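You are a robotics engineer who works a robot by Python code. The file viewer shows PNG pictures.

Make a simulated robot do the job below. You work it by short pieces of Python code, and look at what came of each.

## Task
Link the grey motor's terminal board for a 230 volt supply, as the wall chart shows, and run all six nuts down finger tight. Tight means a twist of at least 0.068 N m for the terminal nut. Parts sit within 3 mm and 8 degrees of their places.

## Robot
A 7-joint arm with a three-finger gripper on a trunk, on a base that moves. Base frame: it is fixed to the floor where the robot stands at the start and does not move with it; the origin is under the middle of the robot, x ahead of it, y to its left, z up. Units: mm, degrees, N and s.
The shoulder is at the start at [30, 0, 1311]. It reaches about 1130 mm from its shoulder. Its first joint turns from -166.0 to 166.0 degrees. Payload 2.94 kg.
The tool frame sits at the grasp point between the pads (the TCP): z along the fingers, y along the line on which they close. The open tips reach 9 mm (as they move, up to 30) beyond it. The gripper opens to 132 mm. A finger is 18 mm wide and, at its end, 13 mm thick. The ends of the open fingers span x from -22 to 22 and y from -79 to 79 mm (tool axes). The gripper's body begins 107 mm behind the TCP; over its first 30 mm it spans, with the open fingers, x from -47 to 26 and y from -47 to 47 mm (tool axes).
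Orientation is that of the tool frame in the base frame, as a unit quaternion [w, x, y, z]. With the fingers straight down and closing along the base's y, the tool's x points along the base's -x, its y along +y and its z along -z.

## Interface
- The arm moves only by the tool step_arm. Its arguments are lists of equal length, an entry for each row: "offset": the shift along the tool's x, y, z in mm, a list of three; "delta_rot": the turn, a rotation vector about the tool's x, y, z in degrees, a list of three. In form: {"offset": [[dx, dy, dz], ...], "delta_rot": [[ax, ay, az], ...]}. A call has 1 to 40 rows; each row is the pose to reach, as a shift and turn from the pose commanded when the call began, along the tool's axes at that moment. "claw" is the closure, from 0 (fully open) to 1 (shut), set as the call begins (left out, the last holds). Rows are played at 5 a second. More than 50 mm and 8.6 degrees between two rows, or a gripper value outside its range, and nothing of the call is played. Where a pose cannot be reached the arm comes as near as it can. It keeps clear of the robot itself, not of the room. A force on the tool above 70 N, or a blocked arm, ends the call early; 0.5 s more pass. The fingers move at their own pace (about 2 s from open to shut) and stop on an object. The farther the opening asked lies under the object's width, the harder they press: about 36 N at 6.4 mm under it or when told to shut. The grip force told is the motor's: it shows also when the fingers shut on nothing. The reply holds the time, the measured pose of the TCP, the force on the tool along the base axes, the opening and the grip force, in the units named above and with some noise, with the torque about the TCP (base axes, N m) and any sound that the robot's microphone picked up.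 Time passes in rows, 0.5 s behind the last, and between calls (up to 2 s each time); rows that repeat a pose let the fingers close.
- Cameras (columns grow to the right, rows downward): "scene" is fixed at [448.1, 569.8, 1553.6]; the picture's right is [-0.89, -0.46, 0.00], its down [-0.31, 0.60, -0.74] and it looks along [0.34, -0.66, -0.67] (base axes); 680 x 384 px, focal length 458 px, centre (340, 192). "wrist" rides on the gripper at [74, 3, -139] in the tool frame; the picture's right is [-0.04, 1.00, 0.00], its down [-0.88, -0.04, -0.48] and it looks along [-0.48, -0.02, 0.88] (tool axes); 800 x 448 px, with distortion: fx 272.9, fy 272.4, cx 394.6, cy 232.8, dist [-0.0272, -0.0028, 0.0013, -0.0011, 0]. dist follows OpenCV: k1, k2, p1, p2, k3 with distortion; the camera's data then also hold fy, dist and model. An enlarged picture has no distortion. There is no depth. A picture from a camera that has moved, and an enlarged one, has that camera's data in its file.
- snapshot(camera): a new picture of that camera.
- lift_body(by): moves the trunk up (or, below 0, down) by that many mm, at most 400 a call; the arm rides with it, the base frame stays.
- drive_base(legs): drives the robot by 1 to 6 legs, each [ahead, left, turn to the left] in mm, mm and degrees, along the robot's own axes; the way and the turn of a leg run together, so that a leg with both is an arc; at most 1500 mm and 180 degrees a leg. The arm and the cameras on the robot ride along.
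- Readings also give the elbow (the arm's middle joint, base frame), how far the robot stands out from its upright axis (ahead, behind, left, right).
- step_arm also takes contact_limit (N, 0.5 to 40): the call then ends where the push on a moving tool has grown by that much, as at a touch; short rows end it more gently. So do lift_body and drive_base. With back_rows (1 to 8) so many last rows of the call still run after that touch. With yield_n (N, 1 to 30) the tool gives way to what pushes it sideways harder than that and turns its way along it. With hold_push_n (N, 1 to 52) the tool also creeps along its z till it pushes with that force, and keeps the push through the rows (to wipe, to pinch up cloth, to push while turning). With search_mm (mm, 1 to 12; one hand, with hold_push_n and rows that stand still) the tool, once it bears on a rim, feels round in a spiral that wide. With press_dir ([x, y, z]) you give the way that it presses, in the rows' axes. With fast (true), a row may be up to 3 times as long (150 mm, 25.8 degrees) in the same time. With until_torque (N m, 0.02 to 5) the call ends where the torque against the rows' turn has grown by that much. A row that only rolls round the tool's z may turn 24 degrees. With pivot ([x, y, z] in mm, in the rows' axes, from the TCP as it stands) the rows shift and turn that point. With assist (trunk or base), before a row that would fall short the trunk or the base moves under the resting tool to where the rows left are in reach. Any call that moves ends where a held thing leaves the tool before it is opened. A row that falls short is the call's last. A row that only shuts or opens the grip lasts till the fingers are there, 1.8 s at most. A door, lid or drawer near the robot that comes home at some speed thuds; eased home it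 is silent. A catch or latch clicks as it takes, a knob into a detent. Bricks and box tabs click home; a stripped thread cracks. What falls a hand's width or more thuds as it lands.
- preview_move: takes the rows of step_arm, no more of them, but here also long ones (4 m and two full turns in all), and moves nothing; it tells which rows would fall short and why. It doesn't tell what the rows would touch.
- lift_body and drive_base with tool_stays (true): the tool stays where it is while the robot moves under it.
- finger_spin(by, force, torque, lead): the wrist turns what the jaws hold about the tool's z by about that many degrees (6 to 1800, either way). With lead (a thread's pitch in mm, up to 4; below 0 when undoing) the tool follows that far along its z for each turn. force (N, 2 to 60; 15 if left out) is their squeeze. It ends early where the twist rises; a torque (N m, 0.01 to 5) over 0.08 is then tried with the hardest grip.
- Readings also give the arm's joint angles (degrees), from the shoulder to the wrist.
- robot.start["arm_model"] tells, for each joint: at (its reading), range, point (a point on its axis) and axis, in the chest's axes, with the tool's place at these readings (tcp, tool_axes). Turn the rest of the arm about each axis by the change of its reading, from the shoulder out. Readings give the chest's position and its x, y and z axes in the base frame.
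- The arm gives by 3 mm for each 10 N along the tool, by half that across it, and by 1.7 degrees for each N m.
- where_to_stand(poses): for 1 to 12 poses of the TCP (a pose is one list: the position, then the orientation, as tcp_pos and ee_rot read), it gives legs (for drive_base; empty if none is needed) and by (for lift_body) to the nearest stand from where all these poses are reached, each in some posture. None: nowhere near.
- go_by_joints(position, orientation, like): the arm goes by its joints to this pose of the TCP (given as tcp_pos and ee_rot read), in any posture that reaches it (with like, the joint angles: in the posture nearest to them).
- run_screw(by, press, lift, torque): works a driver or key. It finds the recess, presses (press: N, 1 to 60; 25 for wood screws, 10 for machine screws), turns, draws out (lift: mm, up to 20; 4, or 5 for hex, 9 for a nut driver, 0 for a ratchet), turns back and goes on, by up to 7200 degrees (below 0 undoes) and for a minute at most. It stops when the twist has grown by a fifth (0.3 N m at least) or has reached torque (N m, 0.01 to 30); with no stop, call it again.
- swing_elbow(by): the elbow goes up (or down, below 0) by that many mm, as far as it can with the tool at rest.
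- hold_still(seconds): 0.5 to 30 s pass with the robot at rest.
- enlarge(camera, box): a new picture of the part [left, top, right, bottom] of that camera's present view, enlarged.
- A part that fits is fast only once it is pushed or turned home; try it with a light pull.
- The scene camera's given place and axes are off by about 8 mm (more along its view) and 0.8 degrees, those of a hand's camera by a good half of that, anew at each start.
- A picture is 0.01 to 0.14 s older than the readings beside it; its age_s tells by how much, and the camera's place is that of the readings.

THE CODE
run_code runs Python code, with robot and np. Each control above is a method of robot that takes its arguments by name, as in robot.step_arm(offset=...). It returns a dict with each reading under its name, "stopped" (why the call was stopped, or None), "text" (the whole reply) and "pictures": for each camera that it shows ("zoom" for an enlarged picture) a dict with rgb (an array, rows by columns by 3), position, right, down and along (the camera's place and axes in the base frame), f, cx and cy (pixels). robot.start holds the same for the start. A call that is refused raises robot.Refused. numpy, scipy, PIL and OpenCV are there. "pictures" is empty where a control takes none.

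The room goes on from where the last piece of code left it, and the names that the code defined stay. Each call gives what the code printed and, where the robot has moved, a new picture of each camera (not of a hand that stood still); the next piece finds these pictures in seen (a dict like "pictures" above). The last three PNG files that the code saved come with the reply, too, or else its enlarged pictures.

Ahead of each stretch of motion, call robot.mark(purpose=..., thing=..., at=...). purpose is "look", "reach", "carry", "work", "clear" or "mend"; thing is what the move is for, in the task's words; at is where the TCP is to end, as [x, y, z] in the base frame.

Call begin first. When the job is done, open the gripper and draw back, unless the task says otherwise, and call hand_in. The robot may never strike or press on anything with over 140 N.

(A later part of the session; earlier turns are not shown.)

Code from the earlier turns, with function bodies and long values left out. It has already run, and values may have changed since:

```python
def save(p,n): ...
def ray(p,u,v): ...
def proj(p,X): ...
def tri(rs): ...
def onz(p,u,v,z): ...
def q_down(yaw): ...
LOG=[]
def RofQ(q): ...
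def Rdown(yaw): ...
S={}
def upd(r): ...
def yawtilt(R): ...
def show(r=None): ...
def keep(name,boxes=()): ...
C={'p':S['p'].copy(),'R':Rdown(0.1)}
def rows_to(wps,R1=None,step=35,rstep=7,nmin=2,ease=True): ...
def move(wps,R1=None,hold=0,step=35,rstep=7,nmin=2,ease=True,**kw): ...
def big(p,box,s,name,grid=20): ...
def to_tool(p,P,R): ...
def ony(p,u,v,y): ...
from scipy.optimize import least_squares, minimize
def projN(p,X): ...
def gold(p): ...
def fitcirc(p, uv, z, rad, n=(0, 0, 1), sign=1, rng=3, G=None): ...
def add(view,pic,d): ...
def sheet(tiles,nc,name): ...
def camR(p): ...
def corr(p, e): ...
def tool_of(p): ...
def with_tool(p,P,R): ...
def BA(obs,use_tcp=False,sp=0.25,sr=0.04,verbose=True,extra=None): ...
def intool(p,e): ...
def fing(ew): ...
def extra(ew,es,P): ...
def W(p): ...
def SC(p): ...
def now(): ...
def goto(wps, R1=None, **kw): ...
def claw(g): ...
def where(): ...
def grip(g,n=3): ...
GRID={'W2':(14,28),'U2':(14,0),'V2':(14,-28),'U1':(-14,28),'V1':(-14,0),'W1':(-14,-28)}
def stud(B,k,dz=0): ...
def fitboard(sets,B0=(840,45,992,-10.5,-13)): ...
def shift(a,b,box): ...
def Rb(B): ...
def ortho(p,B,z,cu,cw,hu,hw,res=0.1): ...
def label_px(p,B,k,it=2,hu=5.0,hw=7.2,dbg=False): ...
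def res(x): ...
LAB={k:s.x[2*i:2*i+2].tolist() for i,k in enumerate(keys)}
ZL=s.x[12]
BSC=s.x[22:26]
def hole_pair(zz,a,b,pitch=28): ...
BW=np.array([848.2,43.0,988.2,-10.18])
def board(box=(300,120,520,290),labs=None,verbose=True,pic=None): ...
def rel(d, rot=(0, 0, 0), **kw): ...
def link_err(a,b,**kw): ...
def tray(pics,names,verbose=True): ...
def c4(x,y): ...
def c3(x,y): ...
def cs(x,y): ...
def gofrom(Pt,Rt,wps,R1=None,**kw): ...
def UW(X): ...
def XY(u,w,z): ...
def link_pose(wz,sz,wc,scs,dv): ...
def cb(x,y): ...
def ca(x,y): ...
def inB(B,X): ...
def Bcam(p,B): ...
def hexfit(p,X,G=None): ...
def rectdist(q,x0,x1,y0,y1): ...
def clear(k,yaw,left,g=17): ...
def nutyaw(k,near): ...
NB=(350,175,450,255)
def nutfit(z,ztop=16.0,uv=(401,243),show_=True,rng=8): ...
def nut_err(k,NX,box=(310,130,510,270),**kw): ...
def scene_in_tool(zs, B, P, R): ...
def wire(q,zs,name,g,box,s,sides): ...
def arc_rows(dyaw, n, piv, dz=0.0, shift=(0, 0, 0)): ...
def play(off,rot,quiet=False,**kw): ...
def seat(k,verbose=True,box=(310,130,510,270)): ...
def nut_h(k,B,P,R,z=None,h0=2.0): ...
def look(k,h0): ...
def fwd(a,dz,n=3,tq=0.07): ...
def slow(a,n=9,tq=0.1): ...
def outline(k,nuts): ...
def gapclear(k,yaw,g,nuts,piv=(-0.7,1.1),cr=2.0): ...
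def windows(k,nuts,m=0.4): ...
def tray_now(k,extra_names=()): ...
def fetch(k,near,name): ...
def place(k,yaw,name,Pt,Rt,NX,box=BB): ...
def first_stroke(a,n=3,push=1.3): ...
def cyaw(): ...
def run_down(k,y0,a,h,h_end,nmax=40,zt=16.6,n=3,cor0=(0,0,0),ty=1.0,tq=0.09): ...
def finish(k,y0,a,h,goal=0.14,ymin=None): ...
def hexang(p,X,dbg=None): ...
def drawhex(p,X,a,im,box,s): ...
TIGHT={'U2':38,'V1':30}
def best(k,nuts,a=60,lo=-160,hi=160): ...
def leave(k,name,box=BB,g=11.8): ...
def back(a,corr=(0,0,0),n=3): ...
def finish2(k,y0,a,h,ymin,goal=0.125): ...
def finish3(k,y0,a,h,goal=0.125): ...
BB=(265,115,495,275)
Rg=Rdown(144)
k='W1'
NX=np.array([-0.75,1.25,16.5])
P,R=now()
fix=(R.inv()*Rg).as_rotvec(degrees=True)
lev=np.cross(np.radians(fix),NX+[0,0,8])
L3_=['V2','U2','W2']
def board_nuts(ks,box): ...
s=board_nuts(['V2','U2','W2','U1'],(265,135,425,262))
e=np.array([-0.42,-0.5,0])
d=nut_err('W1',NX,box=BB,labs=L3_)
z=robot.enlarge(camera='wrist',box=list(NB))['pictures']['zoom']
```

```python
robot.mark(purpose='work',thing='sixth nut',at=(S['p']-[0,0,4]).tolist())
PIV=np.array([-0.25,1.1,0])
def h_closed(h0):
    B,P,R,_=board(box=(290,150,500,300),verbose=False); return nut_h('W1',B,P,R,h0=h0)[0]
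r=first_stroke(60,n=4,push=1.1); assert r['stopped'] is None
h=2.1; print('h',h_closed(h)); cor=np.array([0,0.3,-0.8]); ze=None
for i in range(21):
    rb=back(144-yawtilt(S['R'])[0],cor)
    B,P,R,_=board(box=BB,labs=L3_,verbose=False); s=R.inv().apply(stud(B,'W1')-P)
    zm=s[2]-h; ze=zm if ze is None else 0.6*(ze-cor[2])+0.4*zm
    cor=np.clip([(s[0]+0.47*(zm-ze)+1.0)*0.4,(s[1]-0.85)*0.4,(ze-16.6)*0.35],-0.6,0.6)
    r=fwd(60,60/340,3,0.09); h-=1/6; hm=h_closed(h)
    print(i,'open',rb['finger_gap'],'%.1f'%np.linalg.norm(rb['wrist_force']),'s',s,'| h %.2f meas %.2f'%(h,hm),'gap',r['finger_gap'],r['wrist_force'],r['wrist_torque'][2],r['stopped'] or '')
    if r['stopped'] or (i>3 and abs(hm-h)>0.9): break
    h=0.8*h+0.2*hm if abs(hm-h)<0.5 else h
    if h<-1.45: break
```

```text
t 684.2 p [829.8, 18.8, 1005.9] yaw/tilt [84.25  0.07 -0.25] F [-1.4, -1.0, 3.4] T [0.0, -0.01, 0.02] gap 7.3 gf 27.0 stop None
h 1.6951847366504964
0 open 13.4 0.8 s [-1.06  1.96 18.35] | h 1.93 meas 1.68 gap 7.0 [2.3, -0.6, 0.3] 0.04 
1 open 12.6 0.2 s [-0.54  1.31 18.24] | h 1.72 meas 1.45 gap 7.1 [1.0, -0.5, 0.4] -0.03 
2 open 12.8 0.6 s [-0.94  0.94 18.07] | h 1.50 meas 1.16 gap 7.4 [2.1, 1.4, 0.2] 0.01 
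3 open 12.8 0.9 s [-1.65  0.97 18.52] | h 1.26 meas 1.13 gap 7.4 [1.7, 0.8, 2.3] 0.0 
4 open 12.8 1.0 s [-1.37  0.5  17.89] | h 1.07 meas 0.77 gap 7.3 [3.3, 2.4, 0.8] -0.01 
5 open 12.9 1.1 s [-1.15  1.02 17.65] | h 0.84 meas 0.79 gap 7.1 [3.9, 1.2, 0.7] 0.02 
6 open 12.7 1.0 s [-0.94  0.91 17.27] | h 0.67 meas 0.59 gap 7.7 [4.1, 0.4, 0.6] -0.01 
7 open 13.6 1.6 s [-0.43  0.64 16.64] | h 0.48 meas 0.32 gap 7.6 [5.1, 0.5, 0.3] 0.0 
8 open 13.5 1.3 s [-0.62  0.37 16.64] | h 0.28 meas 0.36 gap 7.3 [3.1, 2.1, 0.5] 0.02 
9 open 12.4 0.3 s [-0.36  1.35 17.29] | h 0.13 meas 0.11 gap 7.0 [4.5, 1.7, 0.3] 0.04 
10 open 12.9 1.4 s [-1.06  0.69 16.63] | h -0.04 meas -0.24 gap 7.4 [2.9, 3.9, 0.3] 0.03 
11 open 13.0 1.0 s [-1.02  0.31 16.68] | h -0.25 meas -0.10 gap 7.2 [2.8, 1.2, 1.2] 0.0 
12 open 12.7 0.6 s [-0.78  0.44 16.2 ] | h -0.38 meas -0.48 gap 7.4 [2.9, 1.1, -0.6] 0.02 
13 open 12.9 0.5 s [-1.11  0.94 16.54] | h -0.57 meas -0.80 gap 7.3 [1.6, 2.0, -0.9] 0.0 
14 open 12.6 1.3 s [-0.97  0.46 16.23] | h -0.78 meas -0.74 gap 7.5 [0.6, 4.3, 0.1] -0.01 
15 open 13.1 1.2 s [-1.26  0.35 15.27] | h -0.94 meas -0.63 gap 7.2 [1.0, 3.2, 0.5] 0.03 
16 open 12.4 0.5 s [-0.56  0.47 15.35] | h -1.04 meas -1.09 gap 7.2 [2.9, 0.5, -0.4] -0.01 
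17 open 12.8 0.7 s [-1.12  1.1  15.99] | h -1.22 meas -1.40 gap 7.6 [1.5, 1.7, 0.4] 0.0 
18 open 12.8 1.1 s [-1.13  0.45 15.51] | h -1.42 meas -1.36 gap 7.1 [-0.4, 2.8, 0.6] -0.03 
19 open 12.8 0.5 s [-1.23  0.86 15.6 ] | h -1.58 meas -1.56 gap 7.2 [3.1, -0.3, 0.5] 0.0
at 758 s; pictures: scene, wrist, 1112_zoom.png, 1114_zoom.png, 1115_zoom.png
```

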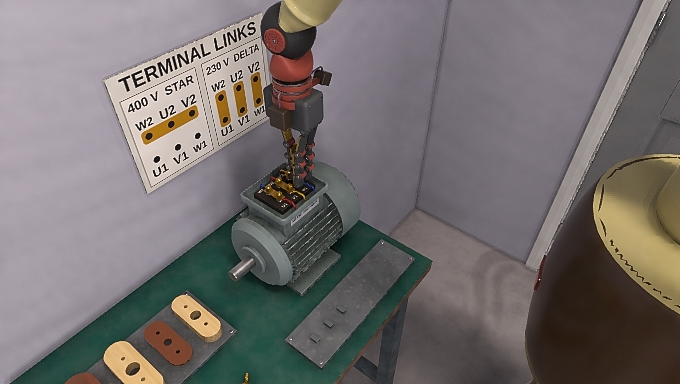

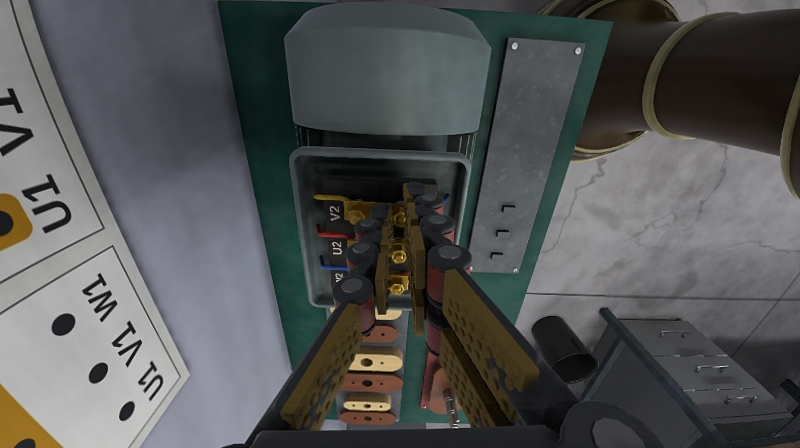

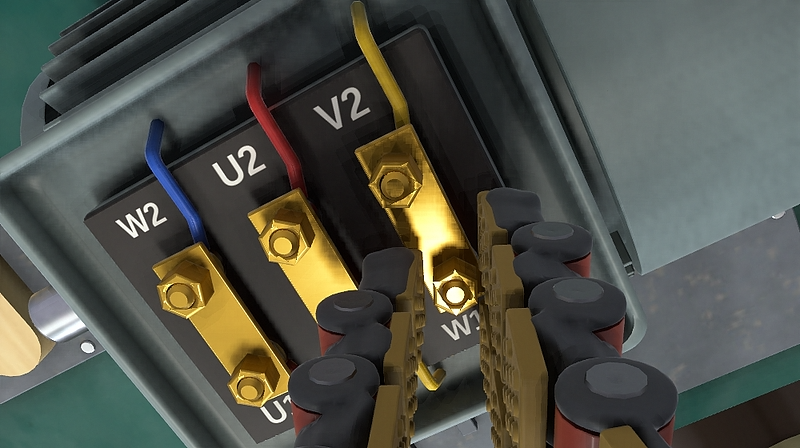

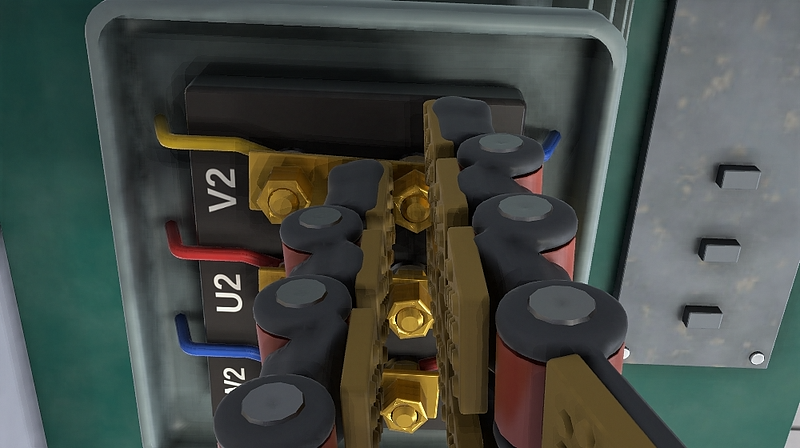

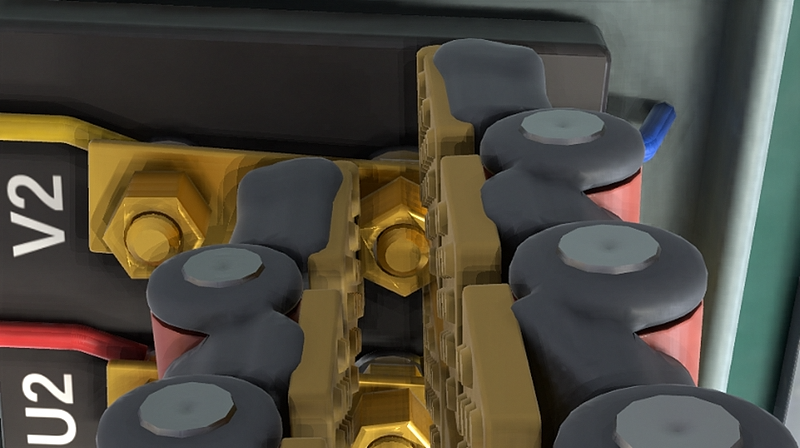

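```python
back(144-yawtilt(S['R'])[0],cor)
def look(k,h0):
    B,P,R,z=board(box=BB,labs=L3_,verbose=False); return R.inv().apply(stud(B,k)-P),h0,R,z
st=finish3('W1',144,60,h); print(st)
```

```text
t 761.9 p [829.8, 18.4, 1002.1] yaw/tilt [84.    0.06 -0.41] F [2.5, 0.3, 0.0] T [0.03, -0.02, 0.03] gap 7.1 gf 36.2 stop None
h -1.72 [-0.97  1.38 15.17]
t 765.2 p [828.5, 19.8, 1003.1] yaw/tilt [124.05   0.35  -0.32] F [2.9, -1.8, 1.0] T [-0.01, -0.05, -0.02] gap 7.0 gf 35.5 stop None
t 766.0 p [828.7, 19.5, 1003.0] yaw/tilt [114.24   0.16   0.03] F [2.0, 0.0, 0.0] T [0.05, -0.04, 0.01] gap 7.0 gf 35.7 stop None
t 766.7 p [828.7, 19.3, 1003.0] yaw/tilt [104.29   0.25  -0.05] F [1.1, 1.4, -0.2] T [0.0, -0.09, 0.02] gap 7.0 gf 35.9 stop None
t 767.4 p [828.9, 19.0, 1002.2] yaw/tilt [94.13  0.41 -0.07] F [1.3, 2.5, -0.3] T [0.06, -0.06, 0.06] gap 7.0 gf 35.8 stop None
t 768.1 p [828.9, 18.8, 1002.2] yaw/tilt [84.16  0.32 -0.18] F [2.3, 2.1, -0.6] T [-0.05, -0.05, -0.02] gap 7.0 gf 36.0 stop None
h -1.87 [-0.75  0.86 13.85]
t 772.2 p [830.0, 18.6, 1002.6] yaw/tilt [83.84  0.31 -0.34] F [3.3, 2.0, -0.4] T [0.05, -0.12, 0.11] gap 7.1 gf 35.9 stop None
h -2.02 [-0.99  1.09 14.68]
t 776.4 p [828.2, 19.6, 1003.0] yaw/tilt [124.56   0.3   -0.16] F [5.0, 1.8, 0.2] T [0.07, -0.01, 0.12] gap 7.1 gf 35.8 stop None
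t 777.2 p [828.3, 19.4, 1003.0] yaw/tilt [114.08   0.48   0.1 ] F [4.9, 1.8, 0.3] T [0.13, -0.16, 0.14] gap 7.1 gf 36.4 stop None
t 777.9 p [828.3, 19.2, 1003.0] yaw/tilt [104.7    0.52  -0.26] F [5.2, 2.1, 0.0] T [0.06, -0.11, 0.16] gap 7.1 gf 36.0 stop None
[0.12, 0.14, 0.16]
tight
at 778 s; pictures: scene, wrist, 1120_zoom.png, 1127_zoom.png, 1130_zoom.png
```

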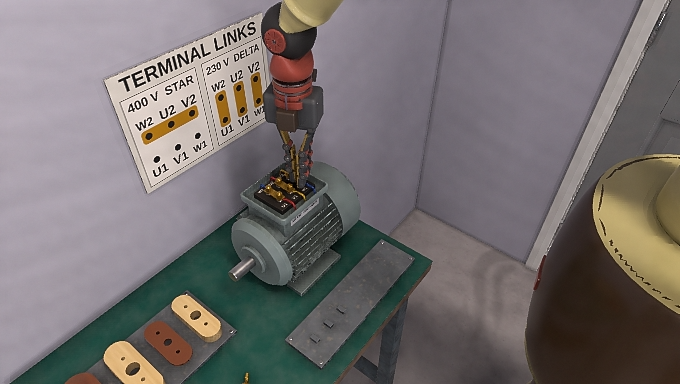

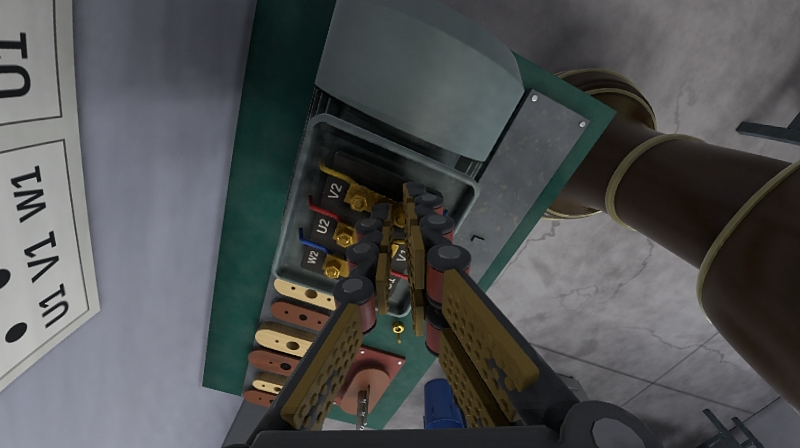

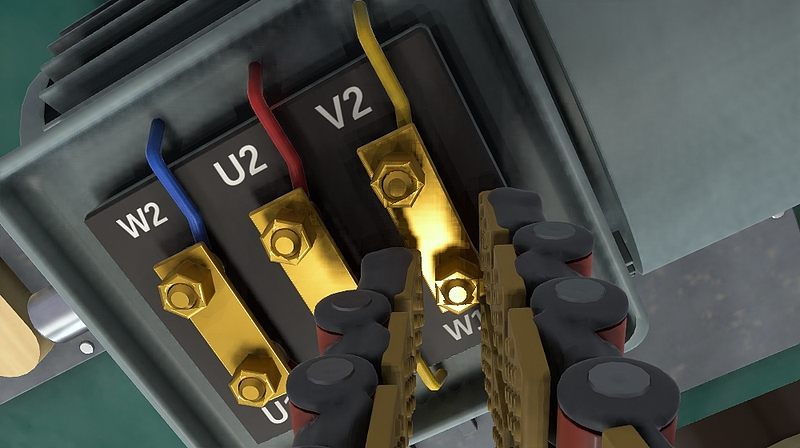

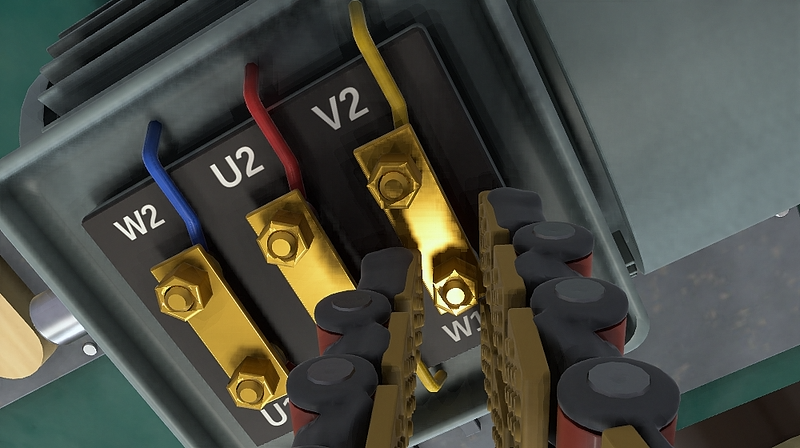

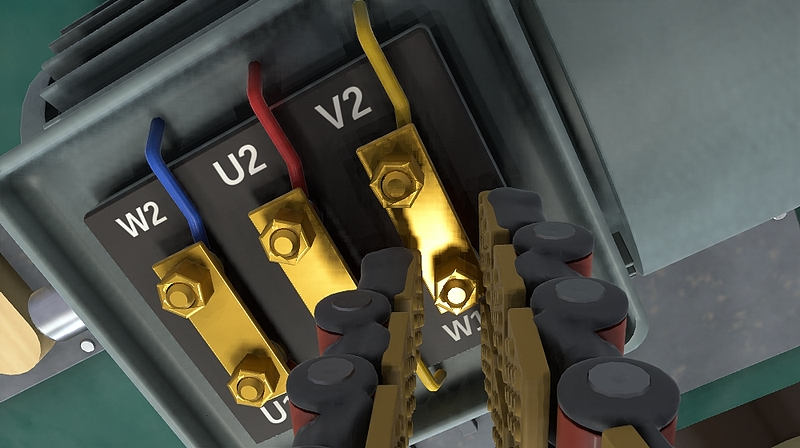

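```python
robot.mark(purpose='clear',thing='sixth nut',at=[720,-40,1130])
r=play([[0,0,0],[0,0,-8],[0,0,-22],[0,0,-42]],[[0,0,0]]*4,claw=claw(11.5))
zt_=robot.enlarge(camera='wrist',box=[300,140,470,280])['pictures']['zoom']
P,R=now()
r=goto([[P[0]-15,P[1]-8,1085],[720,-40,1130]],Rdown(80),claw=0.0,step=35,hold=2)
zf_=robot.enlarge(camera='scene',box=[255,160,315,205])['pictures']['zoom']
q=Bcam(SC(zf_),BSC); box=(150,60,530,340); im=big(zf_,box,3,'a.png')
for k in GRID:
    X=np.array([*GRID[k],-1.85]); a=hexang(q,X); print(k,'hex now %.1f'%((a[0]-10.2)%60),'after tightening',TIGHT.get(k),a[1:]); drawhex(q,X,a,im,box,3)
im.save('a.png'); save(zt_,'b.png')
for l in LOG:
    for line in l['text'].split('\n'):
        if any(w in line.lower() for w in('sound','heard','crack','click','thud','microph')): print(l['time_s'],line)
print(max(np.linalg.norm(l['wrist_force']) for l in LOG))
```

```text
t 780.5 p [828.8, 19.3, 1044.1] yaw/tilt [104.22   0.02  -0.16] F [-0.3, -0.4, 0.9] T [0.04, -0.04, 0.01] gap 12.3 gf 0.0 stop None
t 782.4 p [722.2, -41.2, 1129.6] yaw/tilt [80.02  0.31 -0.19] F [0.0, -0.2, -0.1] T [0.01, 0.01, -0.02] gap 131.4 gf 0.0 stop None
W2 hex now 56.9 after tightening 54.612977715680124 [0.22 0.09]
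U2 hex now 11.8 after tightening 10.310929528625543 [ 0.06 -0.  ]
V2 hex now 21.5 after tightening 21.353715266313152 [ 0.12 -0.  ]
U1 hex now 10.8 after tightening 10.425454645824567 [-0.09  0.02]
V1 hex now 29.4 after tightening 30 [0.04 0.02]
W1 hex now 17.9 after tightening None [ 0.05 -0.04]
7.227724399837061
at 782 s; pictures: scene, wrist, a.png, b.png
```

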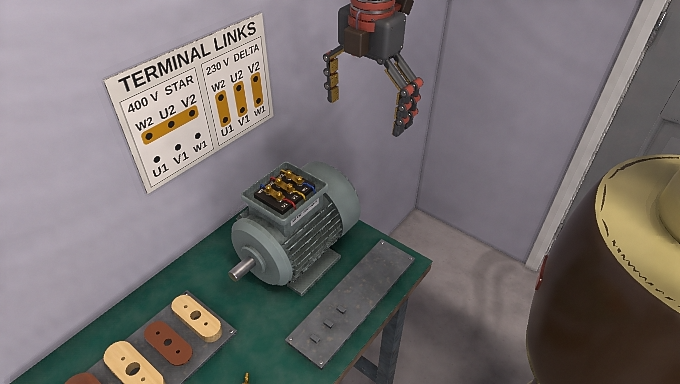

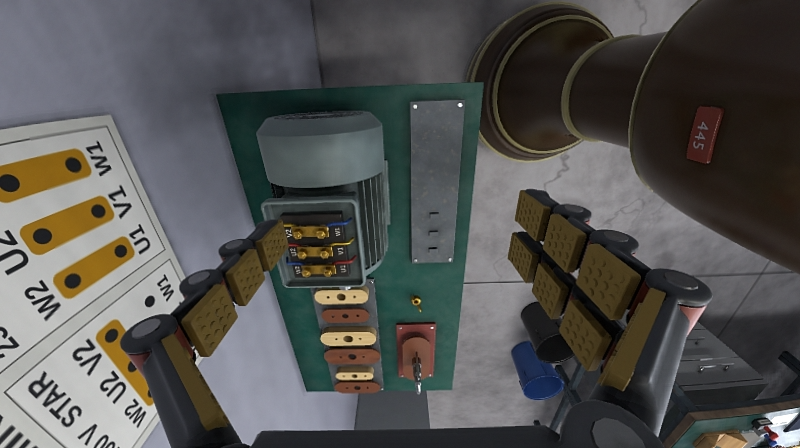

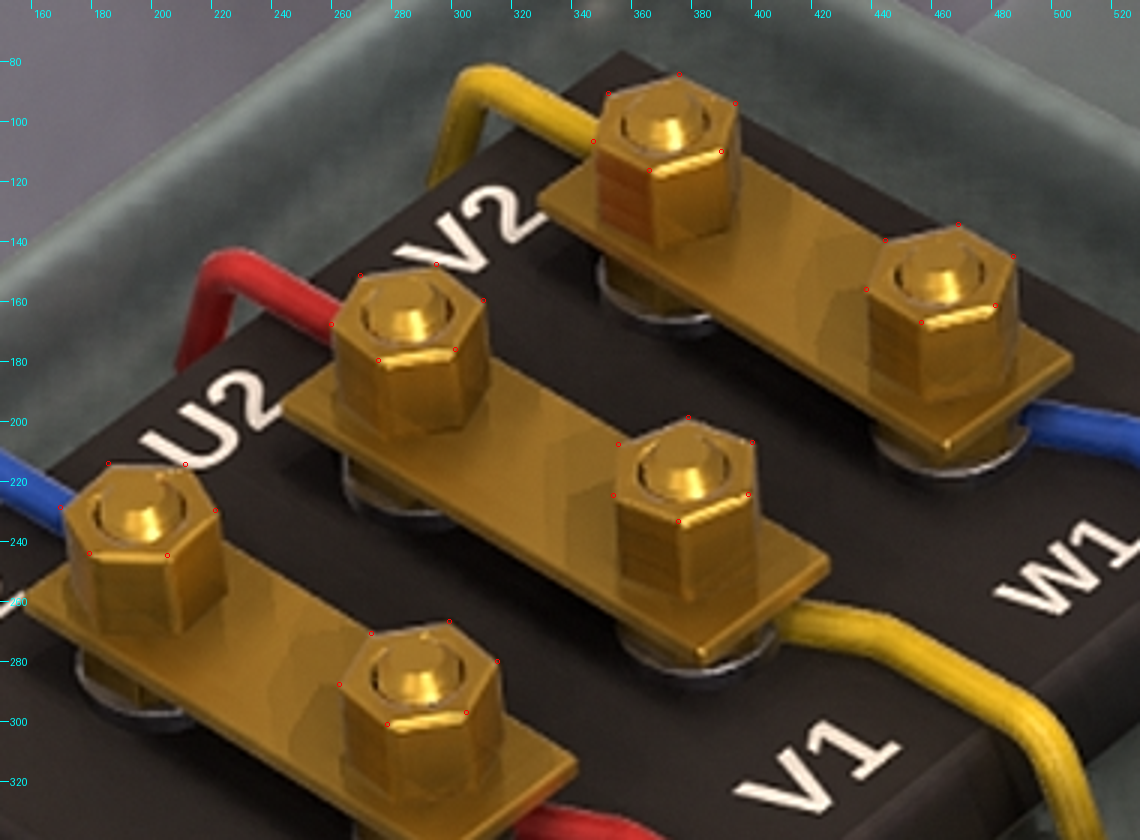

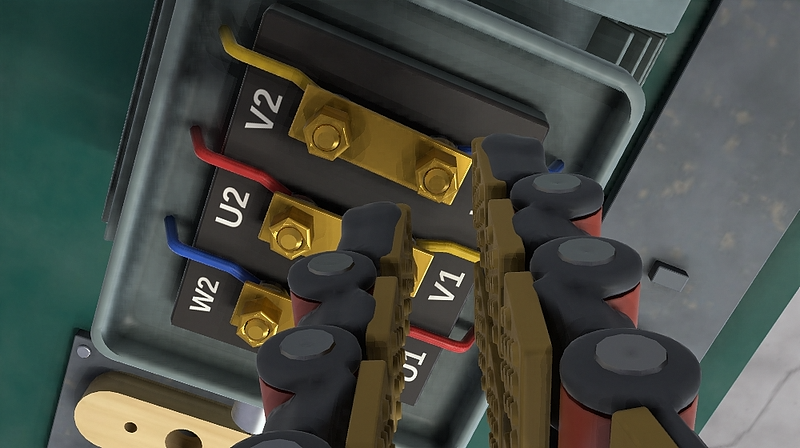

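Request:
hand_in()

```text
Handed in.
```

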